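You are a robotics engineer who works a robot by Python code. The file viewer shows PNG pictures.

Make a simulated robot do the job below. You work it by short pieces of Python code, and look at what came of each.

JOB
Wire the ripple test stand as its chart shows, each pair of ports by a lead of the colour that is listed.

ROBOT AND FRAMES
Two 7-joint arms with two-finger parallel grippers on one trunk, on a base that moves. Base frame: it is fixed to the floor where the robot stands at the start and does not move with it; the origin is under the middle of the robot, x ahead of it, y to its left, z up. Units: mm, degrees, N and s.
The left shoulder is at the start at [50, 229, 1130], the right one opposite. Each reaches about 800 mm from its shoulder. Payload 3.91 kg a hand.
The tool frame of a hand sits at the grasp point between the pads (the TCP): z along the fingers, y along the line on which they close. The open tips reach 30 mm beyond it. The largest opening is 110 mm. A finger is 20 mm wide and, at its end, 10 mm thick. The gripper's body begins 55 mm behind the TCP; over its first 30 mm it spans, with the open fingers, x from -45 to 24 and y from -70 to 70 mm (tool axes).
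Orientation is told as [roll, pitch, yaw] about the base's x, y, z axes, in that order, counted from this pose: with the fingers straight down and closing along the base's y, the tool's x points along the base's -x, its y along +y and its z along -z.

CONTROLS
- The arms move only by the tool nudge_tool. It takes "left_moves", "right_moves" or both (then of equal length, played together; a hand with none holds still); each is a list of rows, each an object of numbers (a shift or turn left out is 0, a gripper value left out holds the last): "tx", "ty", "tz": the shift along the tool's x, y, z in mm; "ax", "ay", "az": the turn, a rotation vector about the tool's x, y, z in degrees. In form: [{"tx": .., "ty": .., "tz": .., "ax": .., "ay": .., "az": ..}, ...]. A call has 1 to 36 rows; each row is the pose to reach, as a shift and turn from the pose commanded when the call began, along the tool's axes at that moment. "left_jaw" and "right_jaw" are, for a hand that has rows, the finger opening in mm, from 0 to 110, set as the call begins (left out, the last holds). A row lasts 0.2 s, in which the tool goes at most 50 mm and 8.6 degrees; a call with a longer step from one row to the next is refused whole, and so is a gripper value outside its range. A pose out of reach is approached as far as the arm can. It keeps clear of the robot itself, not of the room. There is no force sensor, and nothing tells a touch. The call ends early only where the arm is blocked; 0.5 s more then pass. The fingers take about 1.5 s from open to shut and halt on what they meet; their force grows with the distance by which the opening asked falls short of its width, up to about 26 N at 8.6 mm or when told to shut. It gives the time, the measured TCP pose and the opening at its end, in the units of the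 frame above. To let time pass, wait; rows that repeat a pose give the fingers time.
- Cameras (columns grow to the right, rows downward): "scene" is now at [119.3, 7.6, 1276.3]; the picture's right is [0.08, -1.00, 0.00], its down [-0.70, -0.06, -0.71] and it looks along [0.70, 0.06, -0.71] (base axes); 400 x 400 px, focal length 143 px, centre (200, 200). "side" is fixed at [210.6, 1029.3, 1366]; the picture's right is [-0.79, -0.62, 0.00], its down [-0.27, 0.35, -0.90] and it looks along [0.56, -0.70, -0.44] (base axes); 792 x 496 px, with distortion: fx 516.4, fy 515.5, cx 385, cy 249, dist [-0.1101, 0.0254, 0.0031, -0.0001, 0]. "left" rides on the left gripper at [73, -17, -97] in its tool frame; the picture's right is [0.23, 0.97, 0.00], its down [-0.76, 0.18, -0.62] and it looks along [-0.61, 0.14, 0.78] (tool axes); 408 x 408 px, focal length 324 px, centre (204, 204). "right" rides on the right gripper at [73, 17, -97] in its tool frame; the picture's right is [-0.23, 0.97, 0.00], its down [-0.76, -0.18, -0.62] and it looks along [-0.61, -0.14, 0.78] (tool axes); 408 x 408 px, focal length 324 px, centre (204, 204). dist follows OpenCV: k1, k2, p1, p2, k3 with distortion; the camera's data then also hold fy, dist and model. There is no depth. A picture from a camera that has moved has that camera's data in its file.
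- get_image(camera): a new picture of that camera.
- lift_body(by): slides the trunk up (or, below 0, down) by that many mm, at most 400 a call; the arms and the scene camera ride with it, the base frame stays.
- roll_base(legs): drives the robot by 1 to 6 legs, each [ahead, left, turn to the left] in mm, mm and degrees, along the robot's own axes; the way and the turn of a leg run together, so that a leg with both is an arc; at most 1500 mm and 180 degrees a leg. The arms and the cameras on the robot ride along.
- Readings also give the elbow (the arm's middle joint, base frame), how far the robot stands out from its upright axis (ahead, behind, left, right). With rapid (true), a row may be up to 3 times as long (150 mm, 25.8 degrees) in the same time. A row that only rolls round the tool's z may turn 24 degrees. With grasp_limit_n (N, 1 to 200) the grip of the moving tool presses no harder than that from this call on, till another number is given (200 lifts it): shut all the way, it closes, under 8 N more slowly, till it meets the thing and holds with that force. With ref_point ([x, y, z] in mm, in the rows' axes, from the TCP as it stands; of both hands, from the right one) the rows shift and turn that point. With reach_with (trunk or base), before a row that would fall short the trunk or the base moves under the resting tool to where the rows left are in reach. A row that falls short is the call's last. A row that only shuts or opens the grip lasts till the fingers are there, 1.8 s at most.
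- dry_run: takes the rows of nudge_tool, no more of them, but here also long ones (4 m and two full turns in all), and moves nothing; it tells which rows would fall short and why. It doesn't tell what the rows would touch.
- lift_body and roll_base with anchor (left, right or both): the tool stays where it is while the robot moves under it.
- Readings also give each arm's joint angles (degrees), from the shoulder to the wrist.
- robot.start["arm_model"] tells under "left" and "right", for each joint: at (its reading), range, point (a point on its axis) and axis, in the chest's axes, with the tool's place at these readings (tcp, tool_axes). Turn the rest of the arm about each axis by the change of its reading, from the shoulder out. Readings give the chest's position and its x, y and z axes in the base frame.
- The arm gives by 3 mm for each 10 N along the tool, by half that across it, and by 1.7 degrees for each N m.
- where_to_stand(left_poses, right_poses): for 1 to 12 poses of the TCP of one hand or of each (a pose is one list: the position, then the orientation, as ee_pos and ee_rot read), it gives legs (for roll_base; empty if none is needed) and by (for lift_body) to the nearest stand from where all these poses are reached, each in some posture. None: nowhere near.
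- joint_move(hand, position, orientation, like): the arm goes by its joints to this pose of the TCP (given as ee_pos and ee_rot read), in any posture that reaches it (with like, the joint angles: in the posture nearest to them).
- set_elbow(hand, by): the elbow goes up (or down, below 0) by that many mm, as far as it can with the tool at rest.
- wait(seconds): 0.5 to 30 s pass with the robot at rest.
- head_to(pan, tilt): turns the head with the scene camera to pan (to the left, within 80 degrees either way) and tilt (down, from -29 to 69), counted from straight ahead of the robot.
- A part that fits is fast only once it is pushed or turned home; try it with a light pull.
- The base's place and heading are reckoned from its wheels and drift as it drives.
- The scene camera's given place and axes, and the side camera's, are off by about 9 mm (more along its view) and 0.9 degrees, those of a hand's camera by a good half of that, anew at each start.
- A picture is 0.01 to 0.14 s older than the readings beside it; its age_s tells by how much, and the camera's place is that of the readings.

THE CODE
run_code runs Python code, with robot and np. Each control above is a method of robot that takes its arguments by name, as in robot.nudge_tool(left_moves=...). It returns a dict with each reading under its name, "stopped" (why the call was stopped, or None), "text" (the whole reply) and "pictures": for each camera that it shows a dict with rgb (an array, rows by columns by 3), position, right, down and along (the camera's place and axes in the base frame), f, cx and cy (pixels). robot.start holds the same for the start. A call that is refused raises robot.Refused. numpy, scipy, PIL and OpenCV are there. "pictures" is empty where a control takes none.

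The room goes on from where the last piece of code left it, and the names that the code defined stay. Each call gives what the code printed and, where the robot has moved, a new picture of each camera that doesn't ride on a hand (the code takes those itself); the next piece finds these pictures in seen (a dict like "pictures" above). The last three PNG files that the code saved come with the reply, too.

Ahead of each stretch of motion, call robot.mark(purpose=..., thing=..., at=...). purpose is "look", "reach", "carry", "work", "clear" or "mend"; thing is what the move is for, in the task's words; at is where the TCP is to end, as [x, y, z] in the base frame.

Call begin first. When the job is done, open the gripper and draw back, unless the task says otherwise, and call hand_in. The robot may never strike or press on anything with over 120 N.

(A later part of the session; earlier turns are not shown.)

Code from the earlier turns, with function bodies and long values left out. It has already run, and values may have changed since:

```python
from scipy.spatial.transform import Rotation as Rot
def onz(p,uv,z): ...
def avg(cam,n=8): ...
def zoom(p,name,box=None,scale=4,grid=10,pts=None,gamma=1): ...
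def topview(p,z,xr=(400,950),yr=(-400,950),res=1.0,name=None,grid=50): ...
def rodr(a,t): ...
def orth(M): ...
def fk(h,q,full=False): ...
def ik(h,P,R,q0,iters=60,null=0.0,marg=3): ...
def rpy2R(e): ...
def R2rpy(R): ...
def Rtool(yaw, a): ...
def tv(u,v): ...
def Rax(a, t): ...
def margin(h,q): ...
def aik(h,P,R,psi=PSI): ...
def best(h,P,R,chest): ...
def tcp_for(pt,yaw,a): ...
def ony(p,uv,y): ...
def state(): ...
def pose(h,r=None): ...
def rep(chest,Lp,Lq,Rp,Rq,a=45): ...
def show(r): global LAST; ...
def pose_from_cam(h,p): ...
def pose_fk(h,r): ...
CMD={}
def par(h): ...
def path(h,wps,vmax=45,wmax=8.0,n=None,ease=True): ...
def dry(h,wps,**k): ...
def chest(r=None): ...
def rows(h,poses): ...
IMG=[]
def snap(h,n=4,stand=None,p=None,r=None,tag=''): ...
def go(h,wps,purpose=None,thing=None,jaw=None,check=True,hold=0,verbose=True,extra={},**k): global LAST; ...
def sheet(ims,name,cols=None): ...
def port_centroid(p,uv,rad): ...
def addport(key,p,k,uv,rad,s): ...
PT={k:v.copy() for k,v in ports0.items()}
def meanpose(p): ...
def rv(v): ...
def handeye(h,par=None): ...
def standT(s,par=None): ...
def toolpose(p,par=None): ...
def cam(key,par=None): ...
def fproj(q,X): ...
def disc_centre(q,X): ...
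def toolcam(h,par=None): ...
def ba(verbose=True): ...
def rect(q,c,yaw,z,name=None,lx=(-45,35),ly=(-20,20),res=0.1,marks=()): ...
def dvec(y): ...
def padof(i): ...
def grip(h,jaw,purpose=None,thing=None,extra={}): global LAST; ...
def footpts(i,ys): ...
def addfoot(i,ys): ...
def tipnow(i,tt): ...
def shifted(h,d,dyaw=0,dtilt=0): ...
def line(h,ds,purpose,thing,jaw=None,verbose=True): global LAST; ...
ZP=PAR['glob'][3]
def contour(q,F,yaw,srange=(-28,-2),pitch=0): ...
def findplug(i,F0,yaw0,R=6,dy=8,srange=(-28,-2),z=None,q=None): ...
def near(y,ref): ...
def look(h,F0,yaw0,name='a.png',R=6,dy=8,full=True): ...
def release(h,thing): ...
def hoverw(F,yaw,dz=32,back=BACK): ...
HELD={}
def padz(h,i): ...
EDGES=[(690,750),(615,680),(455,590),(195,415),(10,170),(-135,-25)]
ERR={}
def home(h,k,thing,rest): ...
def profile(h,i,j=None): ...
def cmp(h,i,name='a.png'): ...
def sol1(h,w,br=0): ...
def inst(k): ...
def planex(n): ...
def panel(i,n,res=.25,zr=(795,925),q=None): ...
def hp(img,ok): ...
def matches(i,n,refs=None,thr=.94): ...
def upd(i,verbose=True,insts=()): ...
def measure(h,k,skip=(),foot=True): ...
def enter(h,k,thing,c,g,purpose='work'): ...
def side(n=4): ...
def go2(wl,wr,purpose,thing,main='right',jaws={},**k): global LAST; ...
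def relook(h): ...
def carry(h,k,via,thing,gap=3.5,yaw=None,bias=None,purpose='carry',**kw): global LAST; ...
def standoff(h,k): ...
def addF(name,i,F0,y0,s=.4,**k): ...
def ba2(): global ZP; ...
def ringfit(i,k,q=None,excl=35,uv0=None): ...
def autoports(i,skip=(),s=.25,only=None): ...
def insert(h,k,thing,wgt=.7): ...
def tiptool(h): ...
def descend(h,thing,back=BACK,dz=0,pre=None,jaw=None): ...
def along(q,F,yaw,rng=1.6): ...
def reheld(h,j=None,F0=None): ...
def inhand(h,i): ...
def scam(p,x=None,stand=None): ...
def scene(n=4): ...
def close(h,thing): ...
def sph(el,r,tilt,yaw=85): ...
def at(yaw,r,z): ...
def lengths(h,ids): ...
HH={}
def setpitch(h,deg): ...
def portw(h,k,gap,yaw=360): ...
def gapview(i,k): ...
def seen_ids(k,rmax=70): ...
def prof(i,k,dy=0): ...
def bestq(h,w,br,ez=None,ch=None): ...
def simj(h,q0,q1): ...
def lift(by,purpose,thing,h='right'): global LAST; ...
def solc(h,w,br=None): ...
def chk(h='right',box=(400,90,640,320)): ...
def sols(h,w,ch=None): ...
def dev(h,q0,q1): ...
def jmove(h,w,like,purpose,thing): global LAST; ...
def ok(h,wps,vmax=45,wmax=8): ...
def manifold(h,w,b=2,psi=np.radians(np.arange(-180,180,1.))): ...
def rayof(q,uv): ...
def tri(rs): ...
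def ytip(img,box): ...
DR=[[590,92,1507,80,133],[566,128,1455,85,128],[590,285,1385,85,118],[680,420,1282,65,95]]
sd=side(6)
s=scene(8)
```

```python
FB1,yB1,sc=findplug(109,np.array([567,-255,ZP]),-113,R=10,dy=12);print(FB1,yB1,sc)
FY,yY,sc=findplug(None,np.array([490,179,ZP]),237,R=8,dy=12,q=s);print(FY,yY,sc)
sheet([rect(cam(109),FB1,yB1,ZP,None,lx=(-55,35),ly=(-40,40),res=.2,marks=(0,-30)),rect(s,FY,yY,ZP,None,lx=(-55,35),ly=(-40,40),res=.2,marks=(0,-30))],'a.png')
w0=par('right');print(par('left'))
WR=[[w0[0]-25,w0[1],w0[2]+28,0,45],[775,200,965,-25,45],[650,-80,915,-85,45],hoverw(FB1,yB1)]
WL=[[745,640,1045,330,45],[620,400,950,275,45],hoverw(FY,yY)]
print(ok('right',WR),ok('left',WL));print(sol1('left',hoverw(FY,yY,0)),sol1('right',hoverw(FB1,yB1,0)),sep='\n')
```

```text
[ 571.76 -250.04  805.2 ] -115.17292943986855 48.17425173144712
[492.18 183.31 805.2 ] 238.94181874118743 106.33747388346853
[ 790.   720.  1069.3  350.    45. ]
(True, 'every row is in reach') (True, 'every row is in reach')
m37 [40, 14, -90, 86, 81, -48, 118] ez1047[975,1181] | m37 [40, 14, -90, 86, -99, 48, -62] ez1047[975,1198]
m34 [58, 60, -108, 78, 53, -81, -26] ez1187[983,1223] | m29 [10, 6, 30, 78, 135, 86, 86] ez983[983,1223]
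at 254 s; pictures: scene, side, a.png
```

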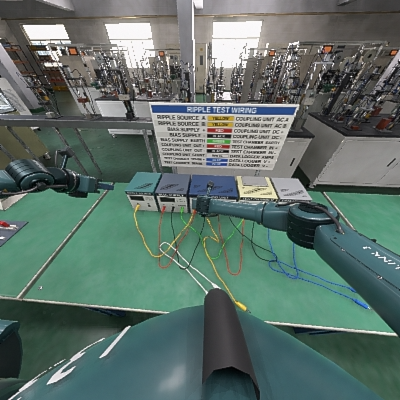

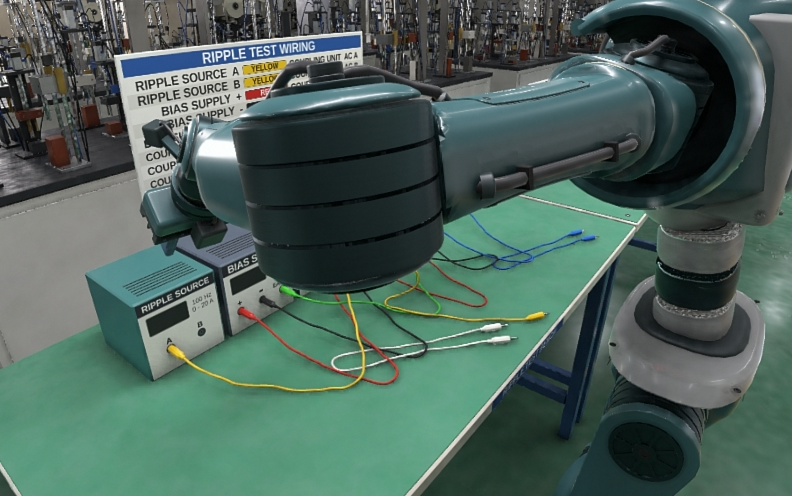

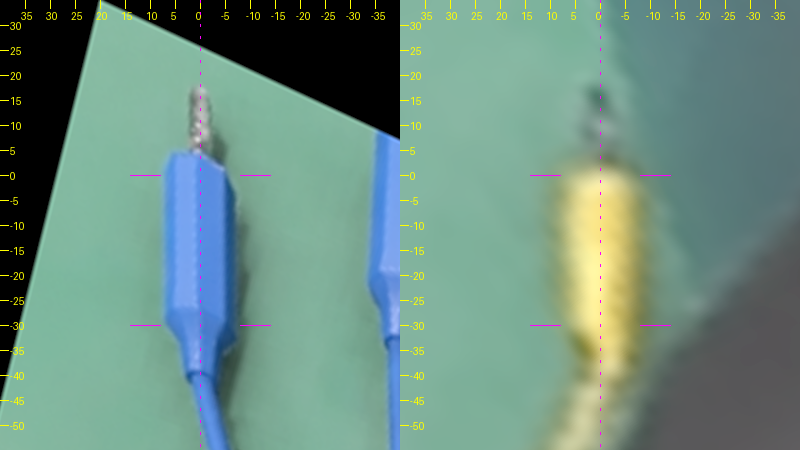

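```python
release('right','yellow lead')
go2(WL,WR,'reach','yellow lead',main='left',jaws={'left':28,'right':28})
Fb,yb=look('right',FB1,yB1,name='b.png',R=5,dy=8)
Fy,yy=look('left',FY,yY,R=8,dy=12)
```

```text
grip right t 254.6 w 31.8 err [-0.64  0.25  0.65] None
left n=19 t=258.8 stopped=None pad=[502.04 201.52 839.49] err=[-0.48  1.04  2.31] w=27.9 q=[64.1, 10.3, -116.5, 92.5, -79.4, 27.0, -55.8] el=[587.3, 591.8, 1143.0] chestz=1284.0
right n=19 t=258.8 stopped=None pad=[ 580.43 -231.46  836.86] err=[ 0.27  0.52 -0.39] w=28.0 q=[61.8, 63.5, -108.1, 83.3, -127.0, 84.6, 152.9] el=[443.7, -171.9, 1205.9] chestz=1284.0
plug img 119 F [ 571.44 -249.32  805.2 ] yaw -114.9 score 61 moved [-0.32  0.72]
plug img 120 F [494.6  184.88 805.2 ] yaw 240.6 score 93 moved [2.42 1.57]
at 259 s; pictures: scene, side, b.png, a.png
```

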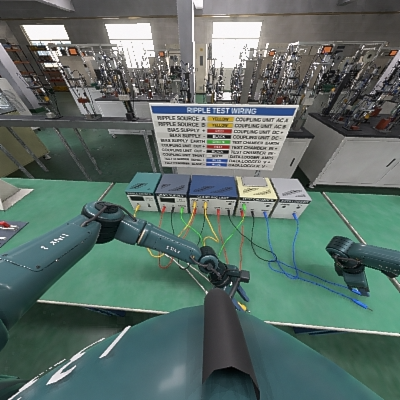

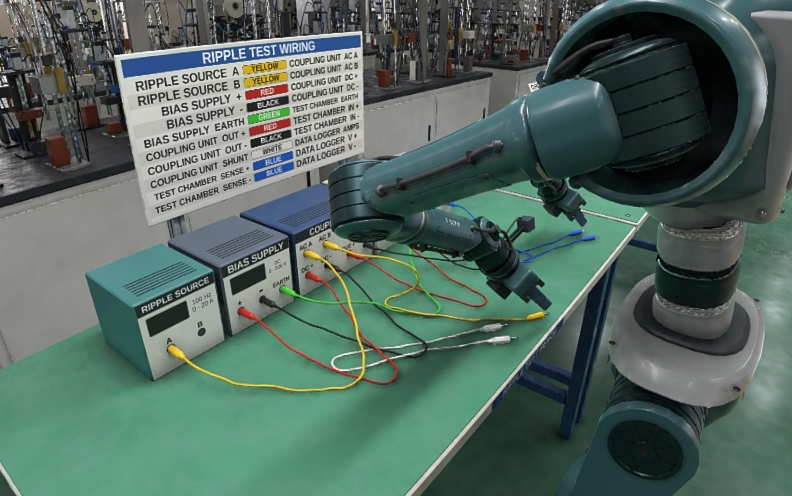

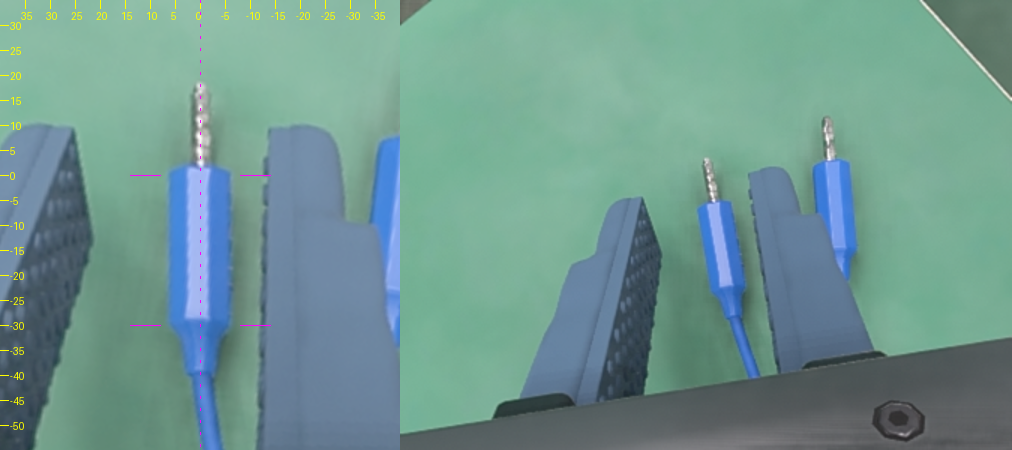

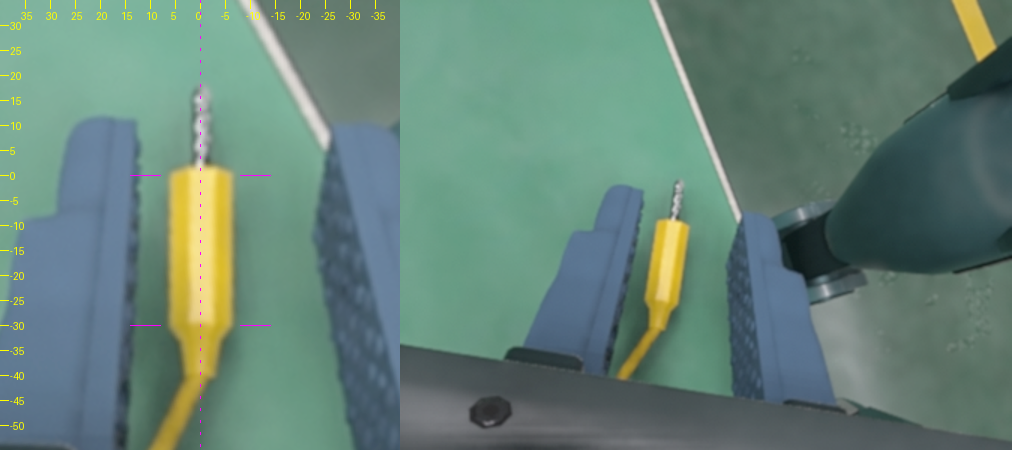

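```python
descend('left','yellow lead',dz=-.7)
print(pose('left')[0]-CMD['left'][0])
close('left','yellow lead');HH[HELD['left']['i']]=dict(HELD['left'])
lengths('left',[66,112,HELD['left']['i']])
```

```text
down img 121 plug rel pad [19.63  0.12 -0.36] dyaw 0.2 score 93 shift [-0.63 -0.62  0.  ]
[-2.72  0.5   1.71]
grip left t 260.7 w 11.0 err [-2.62  0.5   1.81] None
held img 122 [19.13 -0.15  0.63]
at 261 s; pictures: scene, side, a.png
```

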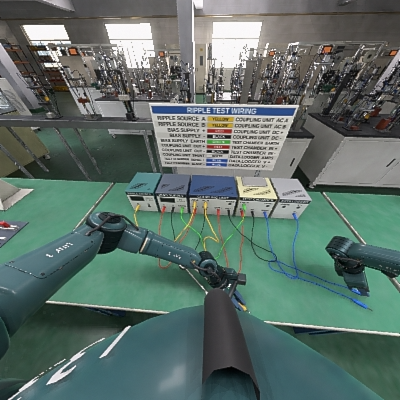

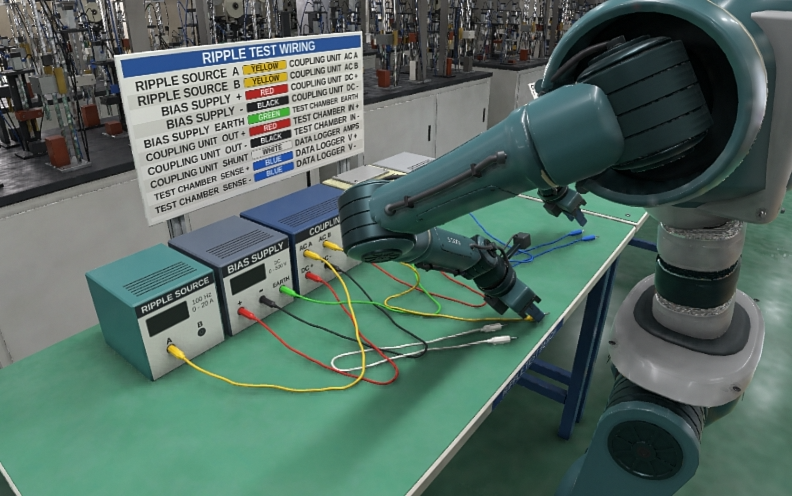

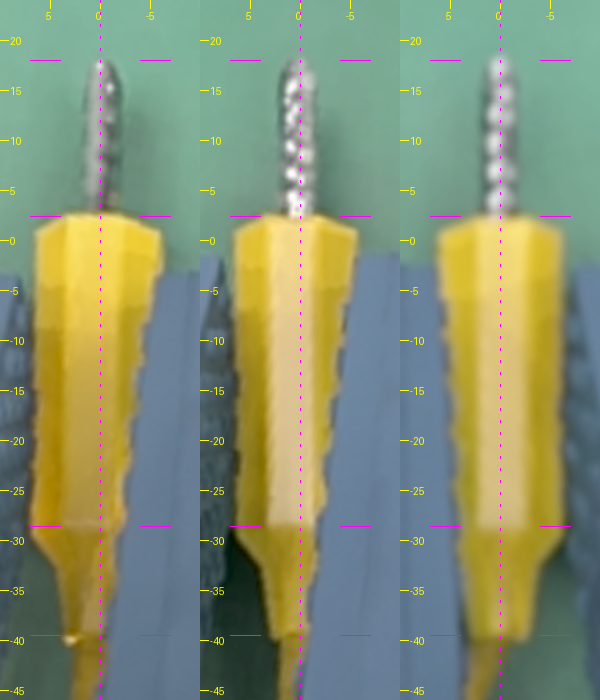

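```python
w0=par('left')
carry('left','RB',[[w0[0]+12,w0[1]+18,875,w0[3]+5,45],[640,450,1020,298,45],[770,645,915,345,45]],'yellow lead',gap=5)
```

```text
left n=25 t=266.0 stopped=None w=11.0 q=[60.6, 49.6, -97.9, 77.7, -159.8, 28.9, 77.4] el=[503.8, 775.6, 1172.8]
img 123 RB[-1.27 -0.48]
upd 123 [ 0.4  -0.59 -0.85  0.03  0.01  0.  ] sd [0.14 0.09 0.24] n 10 rms 0.53
port-tip [ 6.89  0.66 -1.75] dev [-1.89  0.34  1.35] axis yaw,pitch [ 0.03 -0.1 ] chestz 1280.9
in-hand shift [0.07 0.  ]
at 266 s; pictures: scene, side, a.png
```

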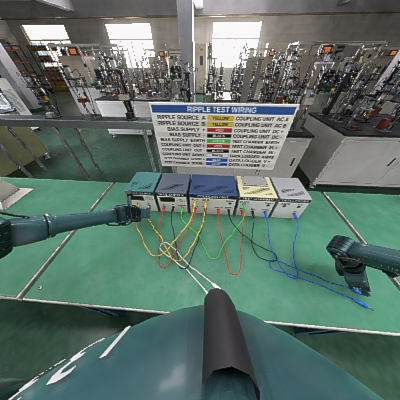

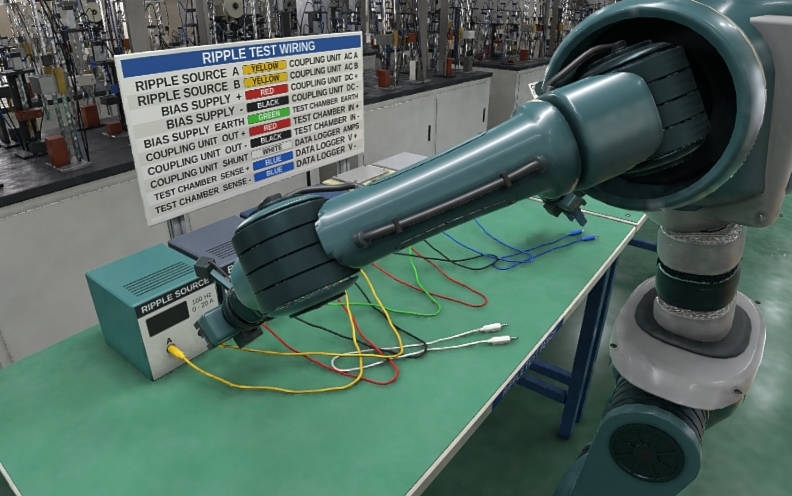

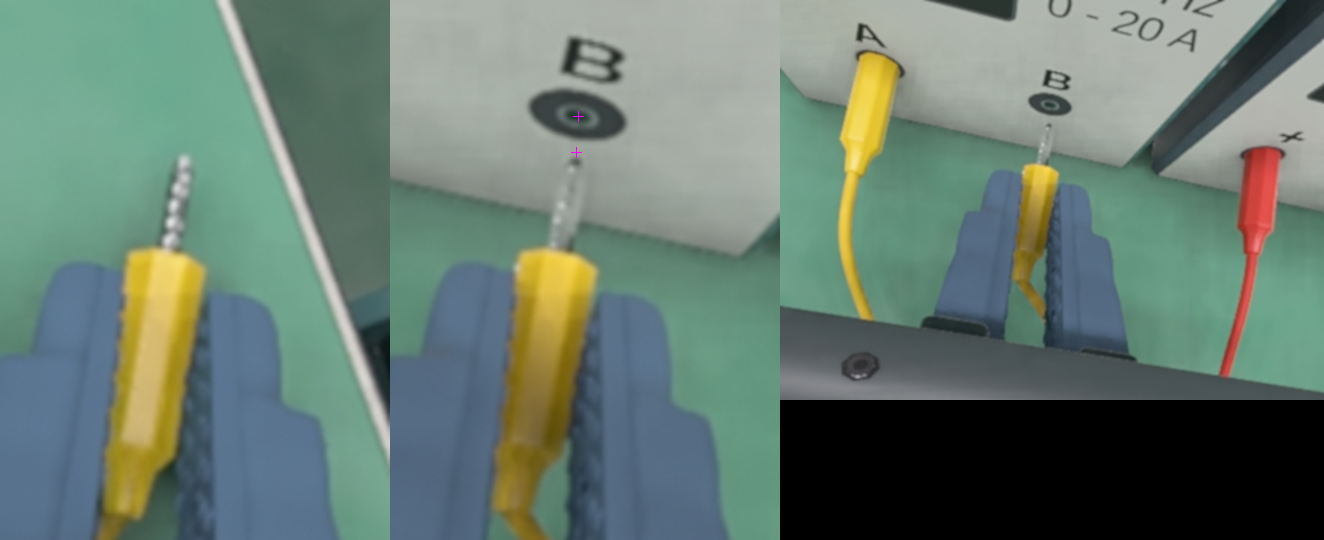

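```python
print(EDGES)
for y in(620,625,630,635,680,685,690,695,735,745,600,590): print(y,footpts(123,[y]))
```

```text
[(690, 750), (615, 680), (455, 590), (195, 415), (10, 170), (-135, -25)]
620 [(array([248.56, 123.46]), np.float64(0.12748697676630164))]
625 [(array([240.84, 121.81]), np.float64(0.06910688278760987))]
630 [(array([233.1 , 120.03]), np.float64(0.13991583045430345))]
635 [(array([225.31, 118.26]), np.float64(0.18478072724472666))]
680 [(array([152.61, 102.21]), np.float64(0.13202467399977427))]
685 [(array([144.26, 100.36]), np.float64(0.13347546195322624))]
690 [(array([135.84,  98.49]), np.float64(0.14476813760142968))]
695 [(array([127.37,  96.61]), np.float64(0.14758998062605136))]
735 []
745 [(array([39.26, 77.21]), np.float64(0.037685634480042605))]
600 []
590 [(array([293.71, 133.52]), np.float64(0.06816990756314958))]
at 266 s; pictures: none, as the robot has not moved
```

```python
d=insert('left','RB','yellow lead',wgt=.85)
sheet([gapview(len(IMG)-1,'RB'),gapview(len(IMG)-1,'RA')],'a.png')
s=scene(8);topview(s,803,xr=(440,940),yr=(0,800),res=.6,name='c.png')
```

```text
correction [ 0.56 -1.49]
left line t=267.1 stopped=None pad=[880.9  655.12 845.11] err=[-2.11 -0.15  2.63] rot=[ 0.07 -0.   -0.03] w=11.0
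img 124
upd 124 [-0.38 -0.65  0.15 -0.02 -0.01 -0.01] sd [0.15 0.08 0.25] n 16 rms 0.3
port-tip [-5.61 -0.34 -1.29] dev [-2.29  0.78  2.38] axis yaw,pitch [-0.06  0.02] chestz 1280.9
in-hand shift [-0.16  0.  ]
left line t=268.7 stopped=None pad=[894.65 655.97 845.49] err=[-0.11  0.65  3.03] rot=[0.14 0.1  0.04] w=11.0
img 125
upd 125 [-0.6  -0.17 -0.48 -0.02 -0.02 -0.03] sd [0.14 0.07 0.28] n 13 rms 0.46
port-tip [-18.77  -0.17  -1.01] dev [-0.92  0.61  2.1 ] axis yaw,pitch [-0.04 -0.06] chestz 1281.4
in-hand shift [0.1 0. ] depth 18.88
at 269 s; pictures: scene, side, b.png, a.png, c.png
```

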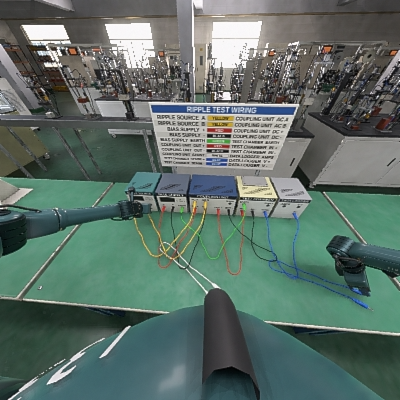

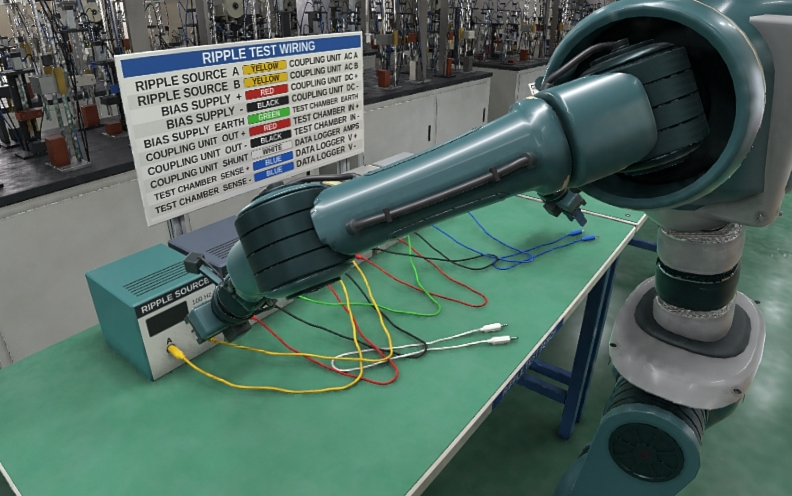

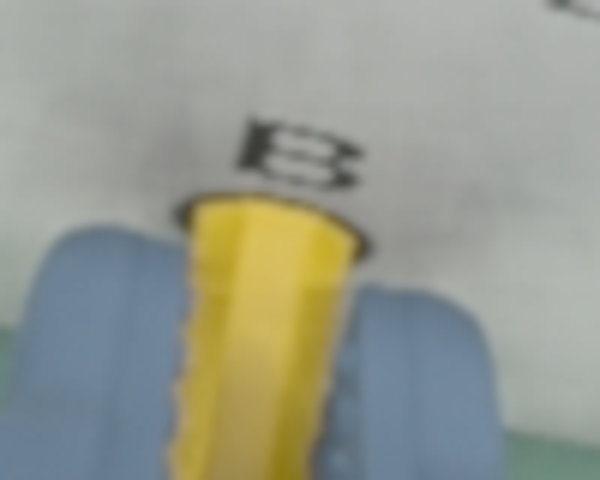

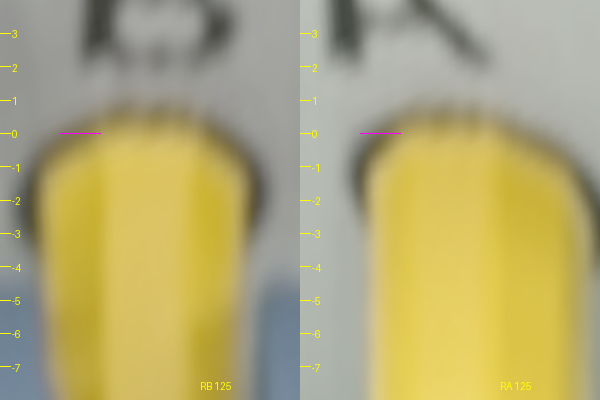

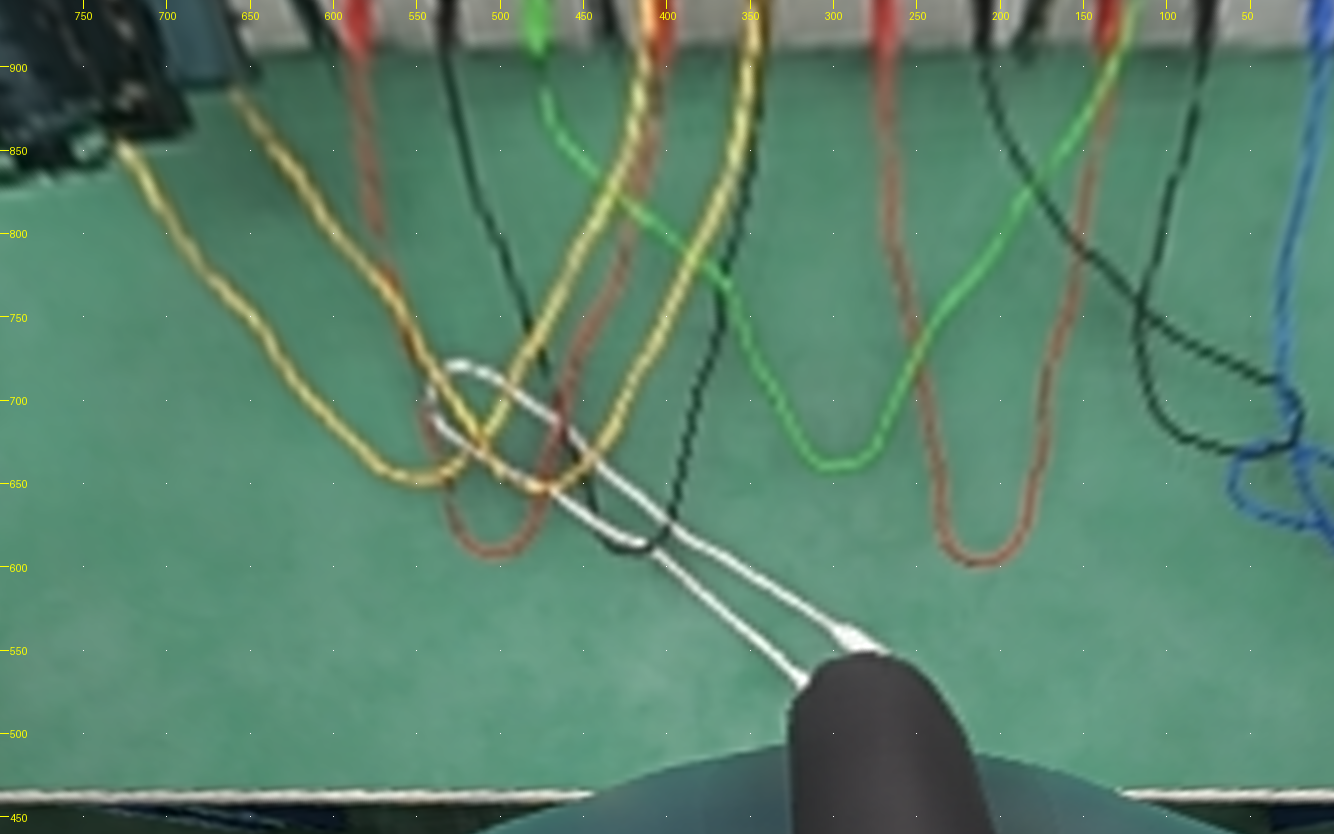

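```python
print(PT['t_w1'],PT['t_w2'])
FW1=np.r_[PT['t_w1'][:2],ZP]-18*dvec(236);FW2=np.r_[PT['t_w2'][:2],ZP]-18*dvec(236)
sd=side(6)
for F_ in(FW1,FW2): print(findplug(None,F_,236,R=6,dy=8,q=sd))
w0=par('left');h_=hoverw(FW1,236)
WL=[[w0[0]-25,w0[1],w0[2]+30,360,45],[740,560,940,325,45],[610,370,900,262,45],h_]
print(ok('left',WL))
print(ok('left',WL+[[*h_[:2],805,236,45],[570,275,880,245,45],[720,235,965,305,45],[835,221,925,355,45],[899,221,894,360,45]],vmax=60,wmax=12))
print(sol1('left',[899,221,894,360,45]));print(sol1('right',hoverw(FW2,236,0)))
```

```text
[533.09 255.53 805.15] [500.99 281.73 805.14]
(array([541.59, 270.73, 805.2 ]), np.float64(227.43791582734002), np.float64(109.34118453143172))
(array([509.62, 296.86, 805.2 ]), np.float64(220.42835722628854), np.float64(103.5293532934492))
(True, 'every row is in reach')
(True, 'every row is in reach')
m6 [62, -17, -89, 34, 20, -54, -104] ez1145[1115,1185] | m6 [63, -17, -92, 34, -157, 53, 78] ez1149[1145,1185]
m11 [56, -12, -112, 60, 85, -104, 25] ez1108[1078,1160] | m11 [56, -12, -112, 60, -95, 104, -155] ez1108[1078,1160]
at 269 s; pictures: scene, side
```

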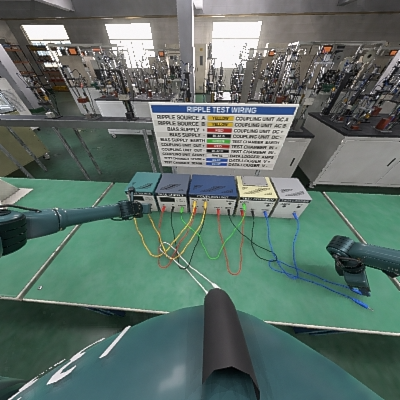

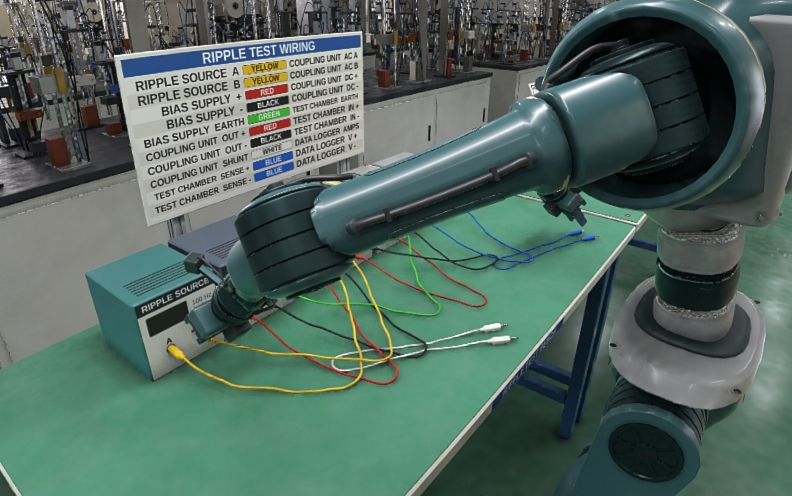

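```python
for xe in(905,915,925,935):
    print(xe,ok('left',WL+[[*h_[:2],805,236,45],[570,275,880,245,45],[720,235,965,305,45],[835,221,925,355,45],[860,221,894,360,45],[xe,221,894,360,45]],vmax=60,wmax=12))
for F_ in(FW1,FW2):
  for y_ in(222,236):
    hh=hoverw(F_,y_);print(y_,ok('right',[[700,-120,950,-50,45],[870,-119,894,0,45],[760,20,960,70,45],[620,230,920,170,45],hh,[*hh[:2],805,y_,45]],vmax=70,wmax=14))
zoom(sd,'a.png',(470,310,530,355),16,grid=0)
sheet([rect(sd,F_,236,ZP,None,lx=(-70,35),ly=(-40,40),res=.2,marks=(0,-30)) for F_ in(FW1,FW2)],'b.png')
```

```text
905 (True, 'every row is in reach')
915 (True, 'every row is in reach')
925 (False, 'left hand would fall short: row 26 (row 26: joint 2 at its end (1 is at the shoulder); short by 7.0 mm and 0.0 degrees; the last pose is in reach with the trunk moved by -50.0 mm; with reach_with the robot looks for a place from which the rows are in reach)')
935 (False, 'left hand would fall short: row 26 (row 26: joint 2 at its end (1 is at the shoulder); short by 16.0 mm and 0.0 degrees; the last pose is in reach with the trunk moved by -50.0 mm; with reach_with the robot looks for a place from which the rows are in reach)')
222 (True, 'every row is in reach')
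236 (True, 'every row is in reach')
222 (True, 'every row is in reach')
236 (True, 'every row is in reach')
at 269 s; pictures: scene, side, a.png, b.png
```

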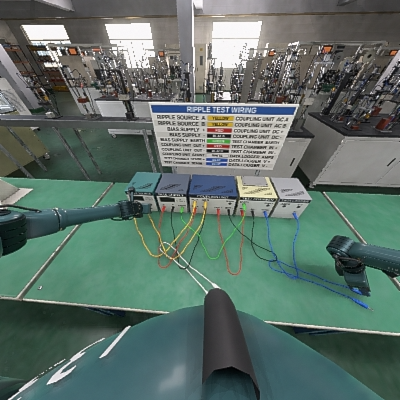

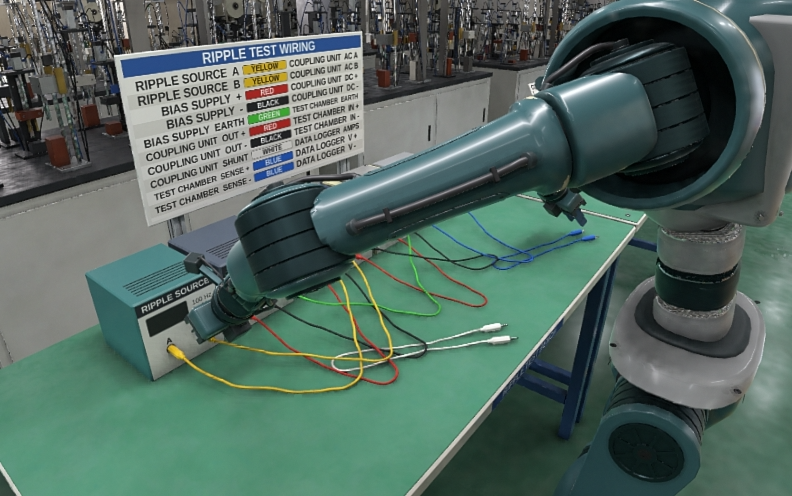

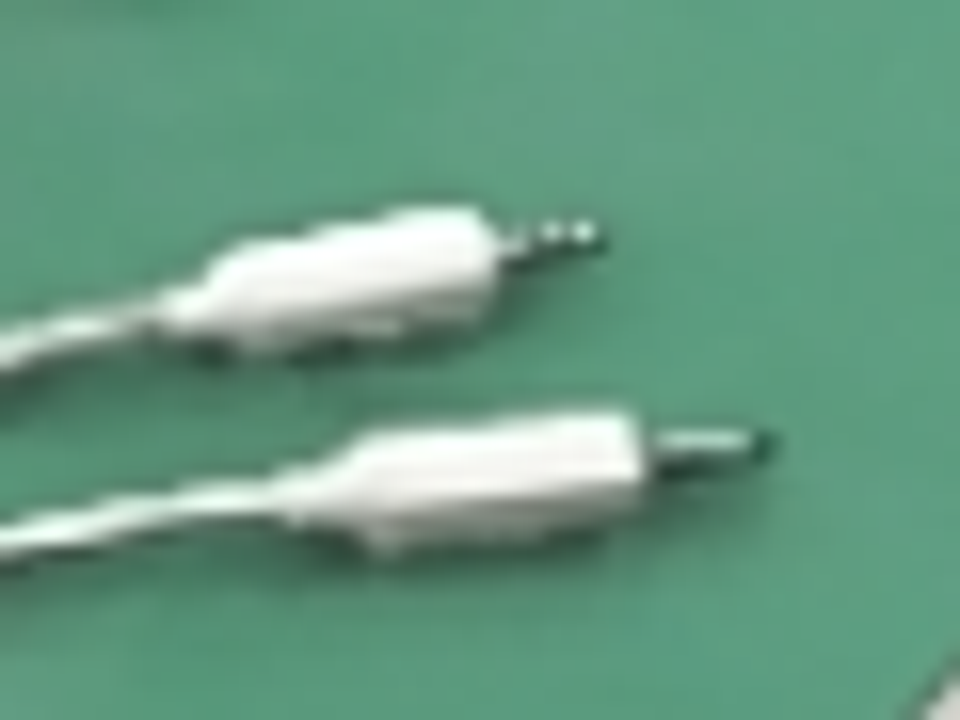

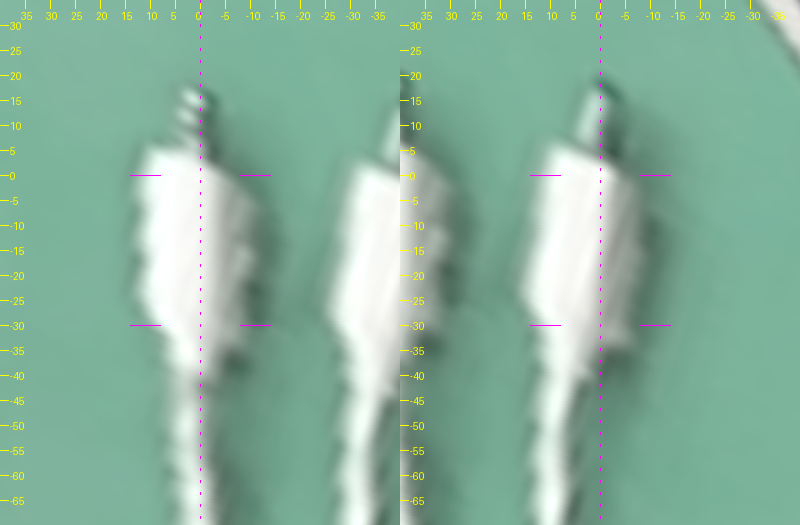

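```python
release('left','yellow lead')
go('left',WL,'reach','white lead',jaw=28)
Fw,yw=look('left',FW1,235,R=6,dy=12)
```

```text
grip left t 269.5 w 31.8 err [-1.51  0.55  3.03] None
left n=19 t=273.8 stopped=None pad=[552.58 288.09 840.46] err=[-1.75  1.15  3.21] rot=[-0.24 -0.   -0.06] w=28.0 q=[65.1, 23.7, -112.9, 91.9, -63.8, 36.8, -81.1] el=[574.9, 665.0, 1155.5] chestz=1284.8
plug img 126 F [543.15 270.58 805.2 ] yaw 235.2 score 118 moved [-0.01  0.12]
at 274 s; pictures: scene, side, a.png
```

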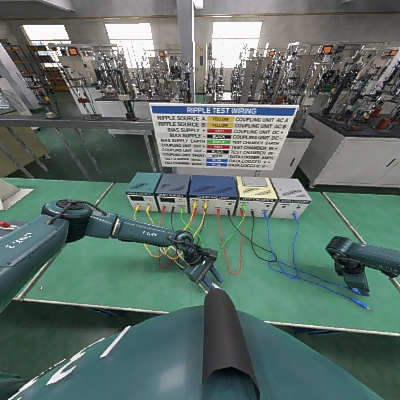

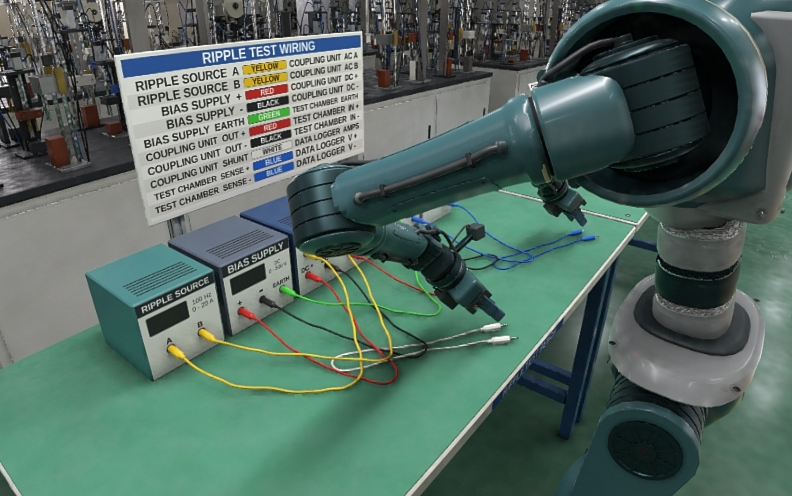

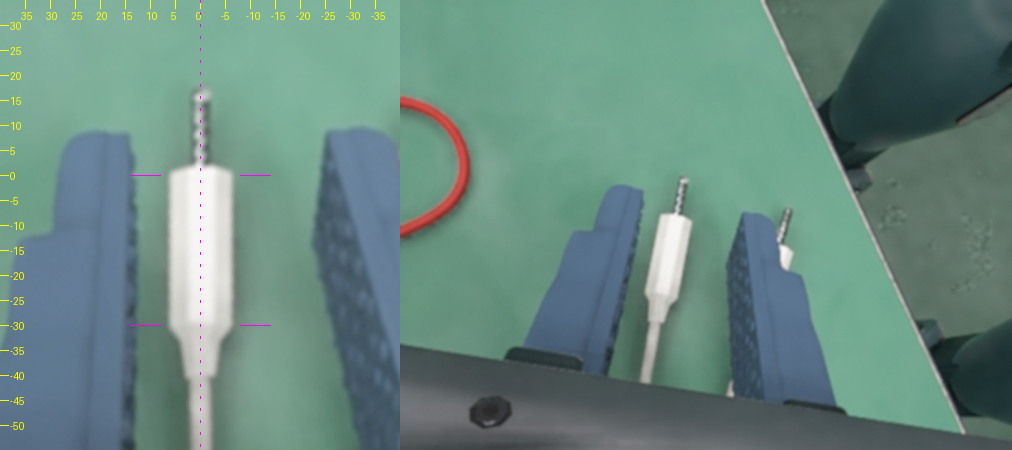

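```python
descend('left','white lead',dz=-1.3)
print(pose('left')[0]-CMD['left'][0])
close('left','white lead');HH[HELD['left']['i']]=dict(HELD['left'])
lengths('left',[66,112,122,HELD['left']['i']])
```

```text
down img 127 plug rel pad [20.52 -0.11 -1.15] dyaw 0.1 score 119 shift [-1.25 -0.69  0.  ]
Traceback (most recent call last):
  File "code148", line 1, in <module>
    descend('left','white lead',dz=-1.3)
    ~~~~~~~^^^^^^^^^^^^^^^^^^^^^^^^^^^^^
  File "code64", line 13, in descend
    zoom(p,'a.png',(110,50,330,250),4,grid=20,gamma=.7);raise RuntimeError('check the plug')
                                                        ^^^^^^^^^^^^^^^^^^^^^^^^^^^^^^^^^^^^
RuntimeError: check the plug
at 275 s; pictures: scene, side, a.png
```

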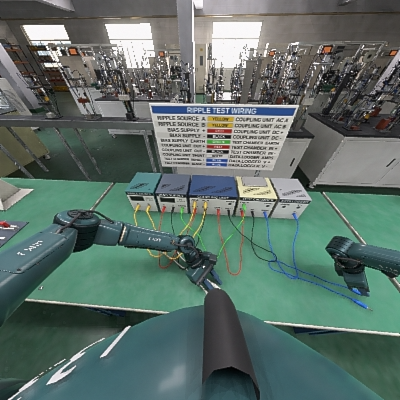

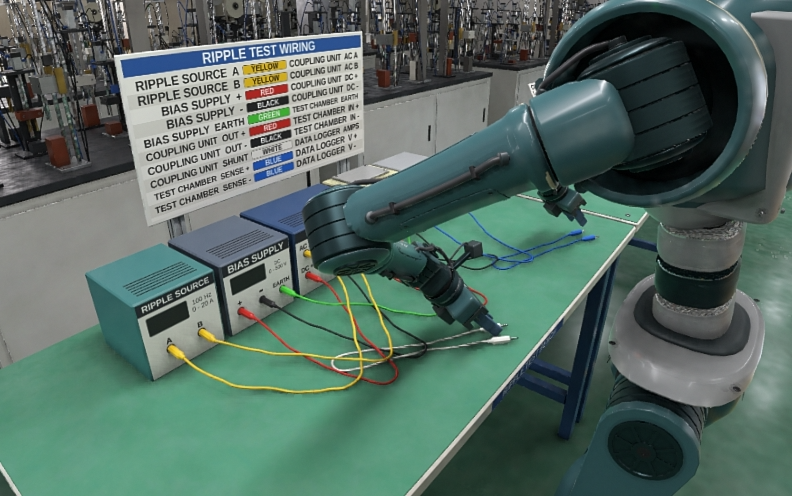

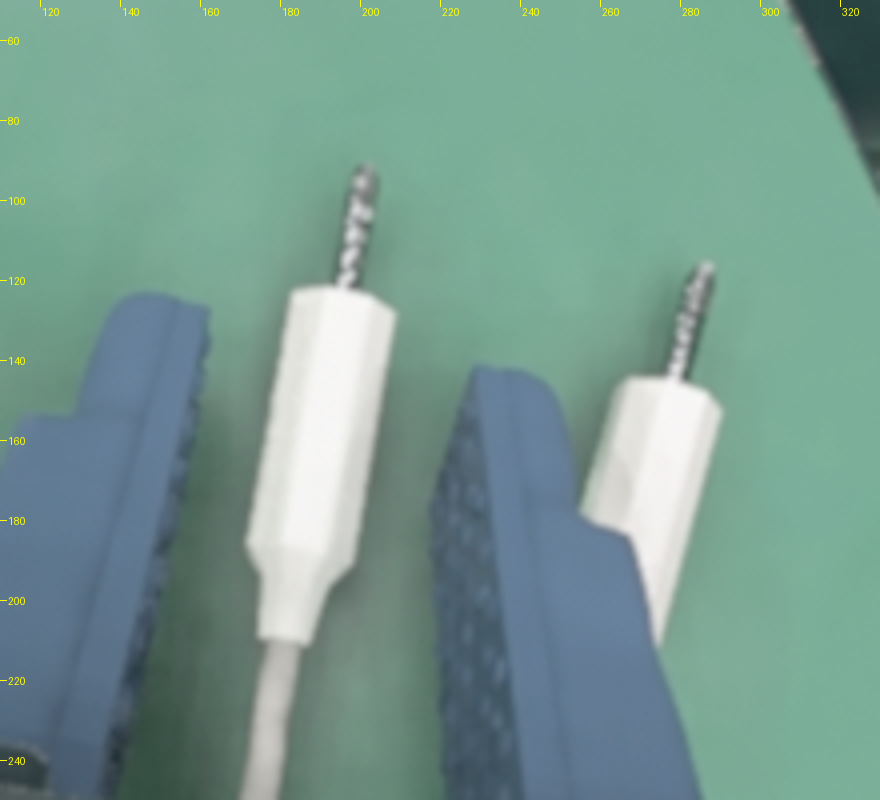

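```python
P,R=pose('left');print(P-CMD['left'][0],np.degrees(Rot.from_matrix(R@CMD['left'][1].T).as_rotvec()))
close('left','white lead');HH[HELD['left']['i']]=dict(HELD['left'])
lengths('left',[66,112,122,HELD['left']['i']])
```

```text
[-2.72  1.16  3.21] [-0.29 -0.06 -0.04]
grip left t 275.7 w 10.7 err [-2.92  0.76  2.51] None
held img 128 [19.68 -0.15  0.85]
at 276 s; pictures: scene, side, a.png
```

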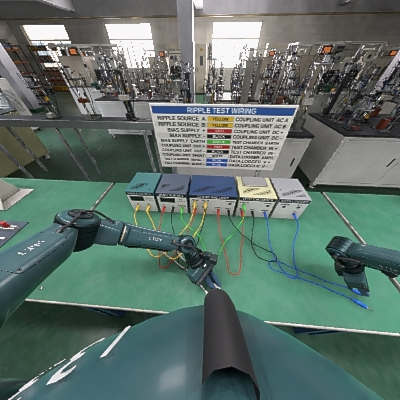

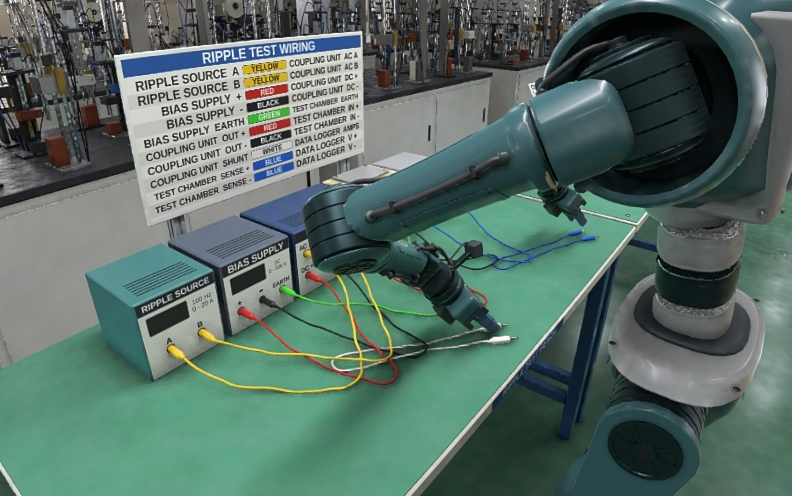

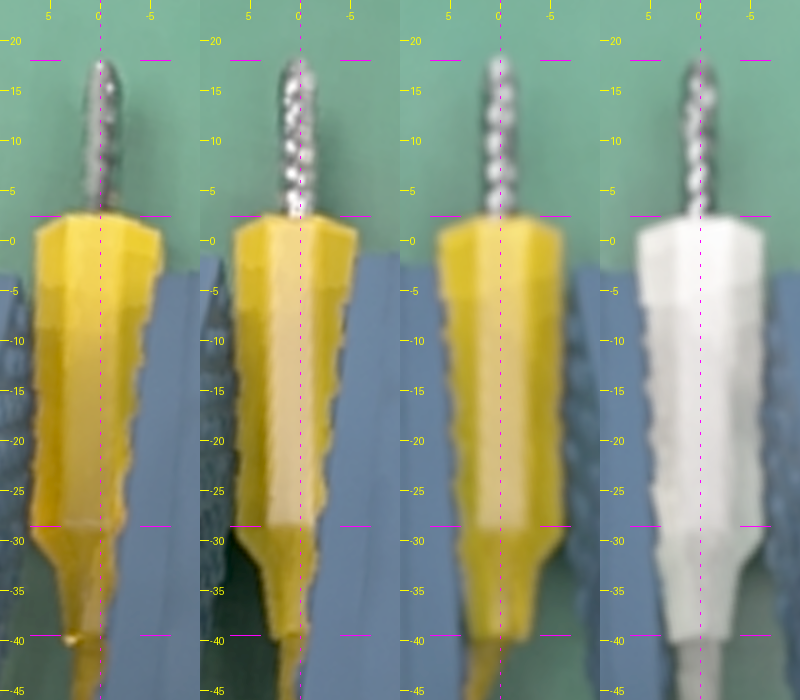

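```python
w0=par('left')
carry('left','SH',[[w0[0]+5,w0[1]-28,862,w0[3]+6,45],[690,205,955,296,45],[825,218,924,353,45]],'white lead',gap=5,bias=np.array([.6,.5]))
```

```text
left n=23 t=280.8 stopped=None w=10.7 q=[78.0, -17.8, -128.2, 47.6, 49.3, -50.5, -80.1] el=[594.8, 444.1, 1212.5]
img 129 SH[-0.12  0.04]
foot 129 [-0.31 -0.13  0.05]
upd 129 [-0.   -0.06  0.18 -0.04 -0.01  0.02] sd [0.12 0.12 0.18] n 17 rms 0.4
port-tip [ 5.58 -0.51 -2.93] dev [-0.58  1.11  3.43] axis yaw,pitch [-0.29  0.21] chestz 1285.1
in-hand shift [0.34 0.  ]
at 281 s; pictures: scene, side, a.png
```

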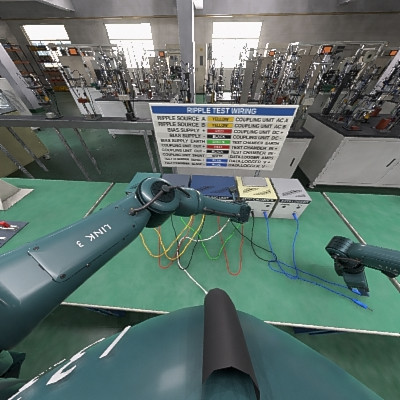

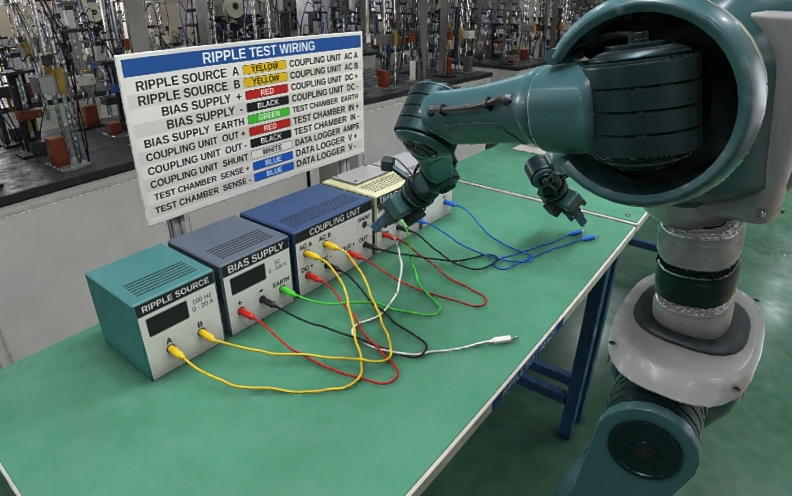

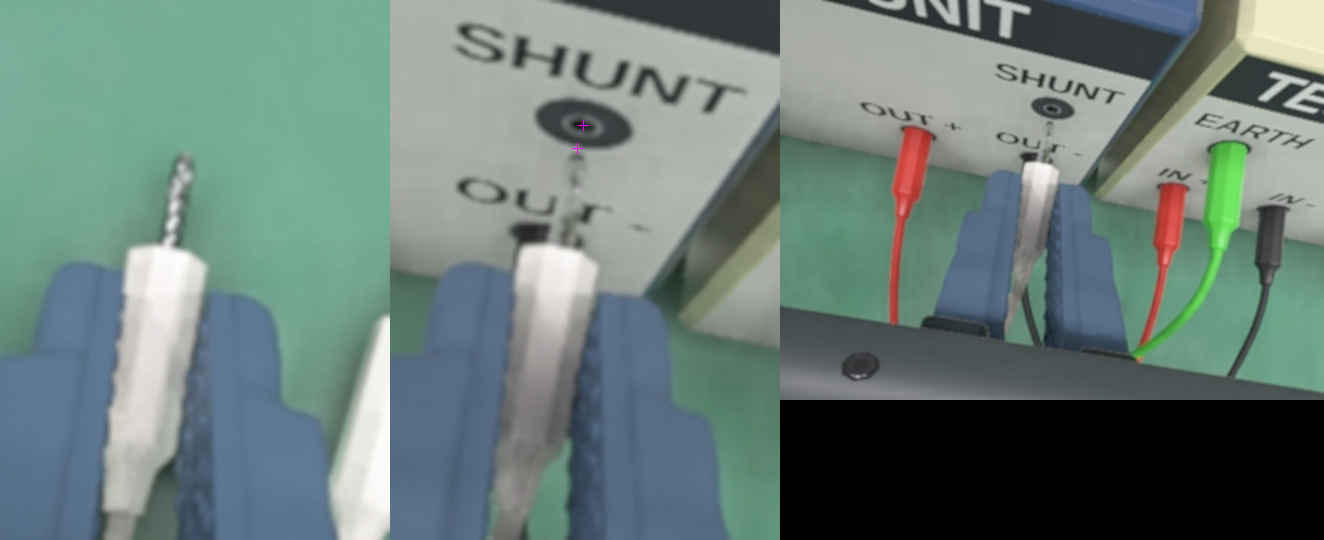

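```python
e=ERR['left'];enter('left','SH','white lead',np.array([-.45,-2.1]),e[0])
d=home('left','SH','white lead',19.0)
sheet([gapview(len(IMG)-1,'SH'),gapview(len(IMG)-1,'TE')],'a.png')
sd=side(6);zoom(sd,'c.png',(280,200,560,420),4,grid=0)
```

```text
left line t=281.9 stopped=None pad=[879.06 220.27 895.01] err=[-3.23  0.49  4.16] rot=[ 0.07 -0.4  -0.23] w=10.7
img 130
foot 130 [-0.01 -0.01  0.14]
upd 130 [-0.15  1.11  0.19 -0.01 -0.02 -0.  ] sd [0.14 0.15 0.21] n 15 rms 0.39
port-tip [-4.39 -0.42 -1.53] dev [-2.19  1.47  4.13] axis yaw,pitch [-0.22  0.42] chestz 1283.5
in-hand shift [0.11 0.  ]
left line t=283.6 stopped=None pad=[893.88 220.26 894.06] err=[-0.13  0.49  3.26] rot=[-0.21 -0.2   0.19] w=10.6
img 131
foot 131 [-0.29 -0.22]
upd 131 [ 0.29  0.47 -0.06 -0.04  0.    0.03] sd [0.12 0.15 0.22] n 13 rms 0.59
port-tip [-18.56  -0.04  -1.03] dev [0.18 1.09 3.63] axis yaw,pitch [0.21 0.21] chestz 1283.3
in-hand shift [0.11 0.  ] depth 18.67
at 284 s; pictures: scene, side, b.png, a.png, c.png
```

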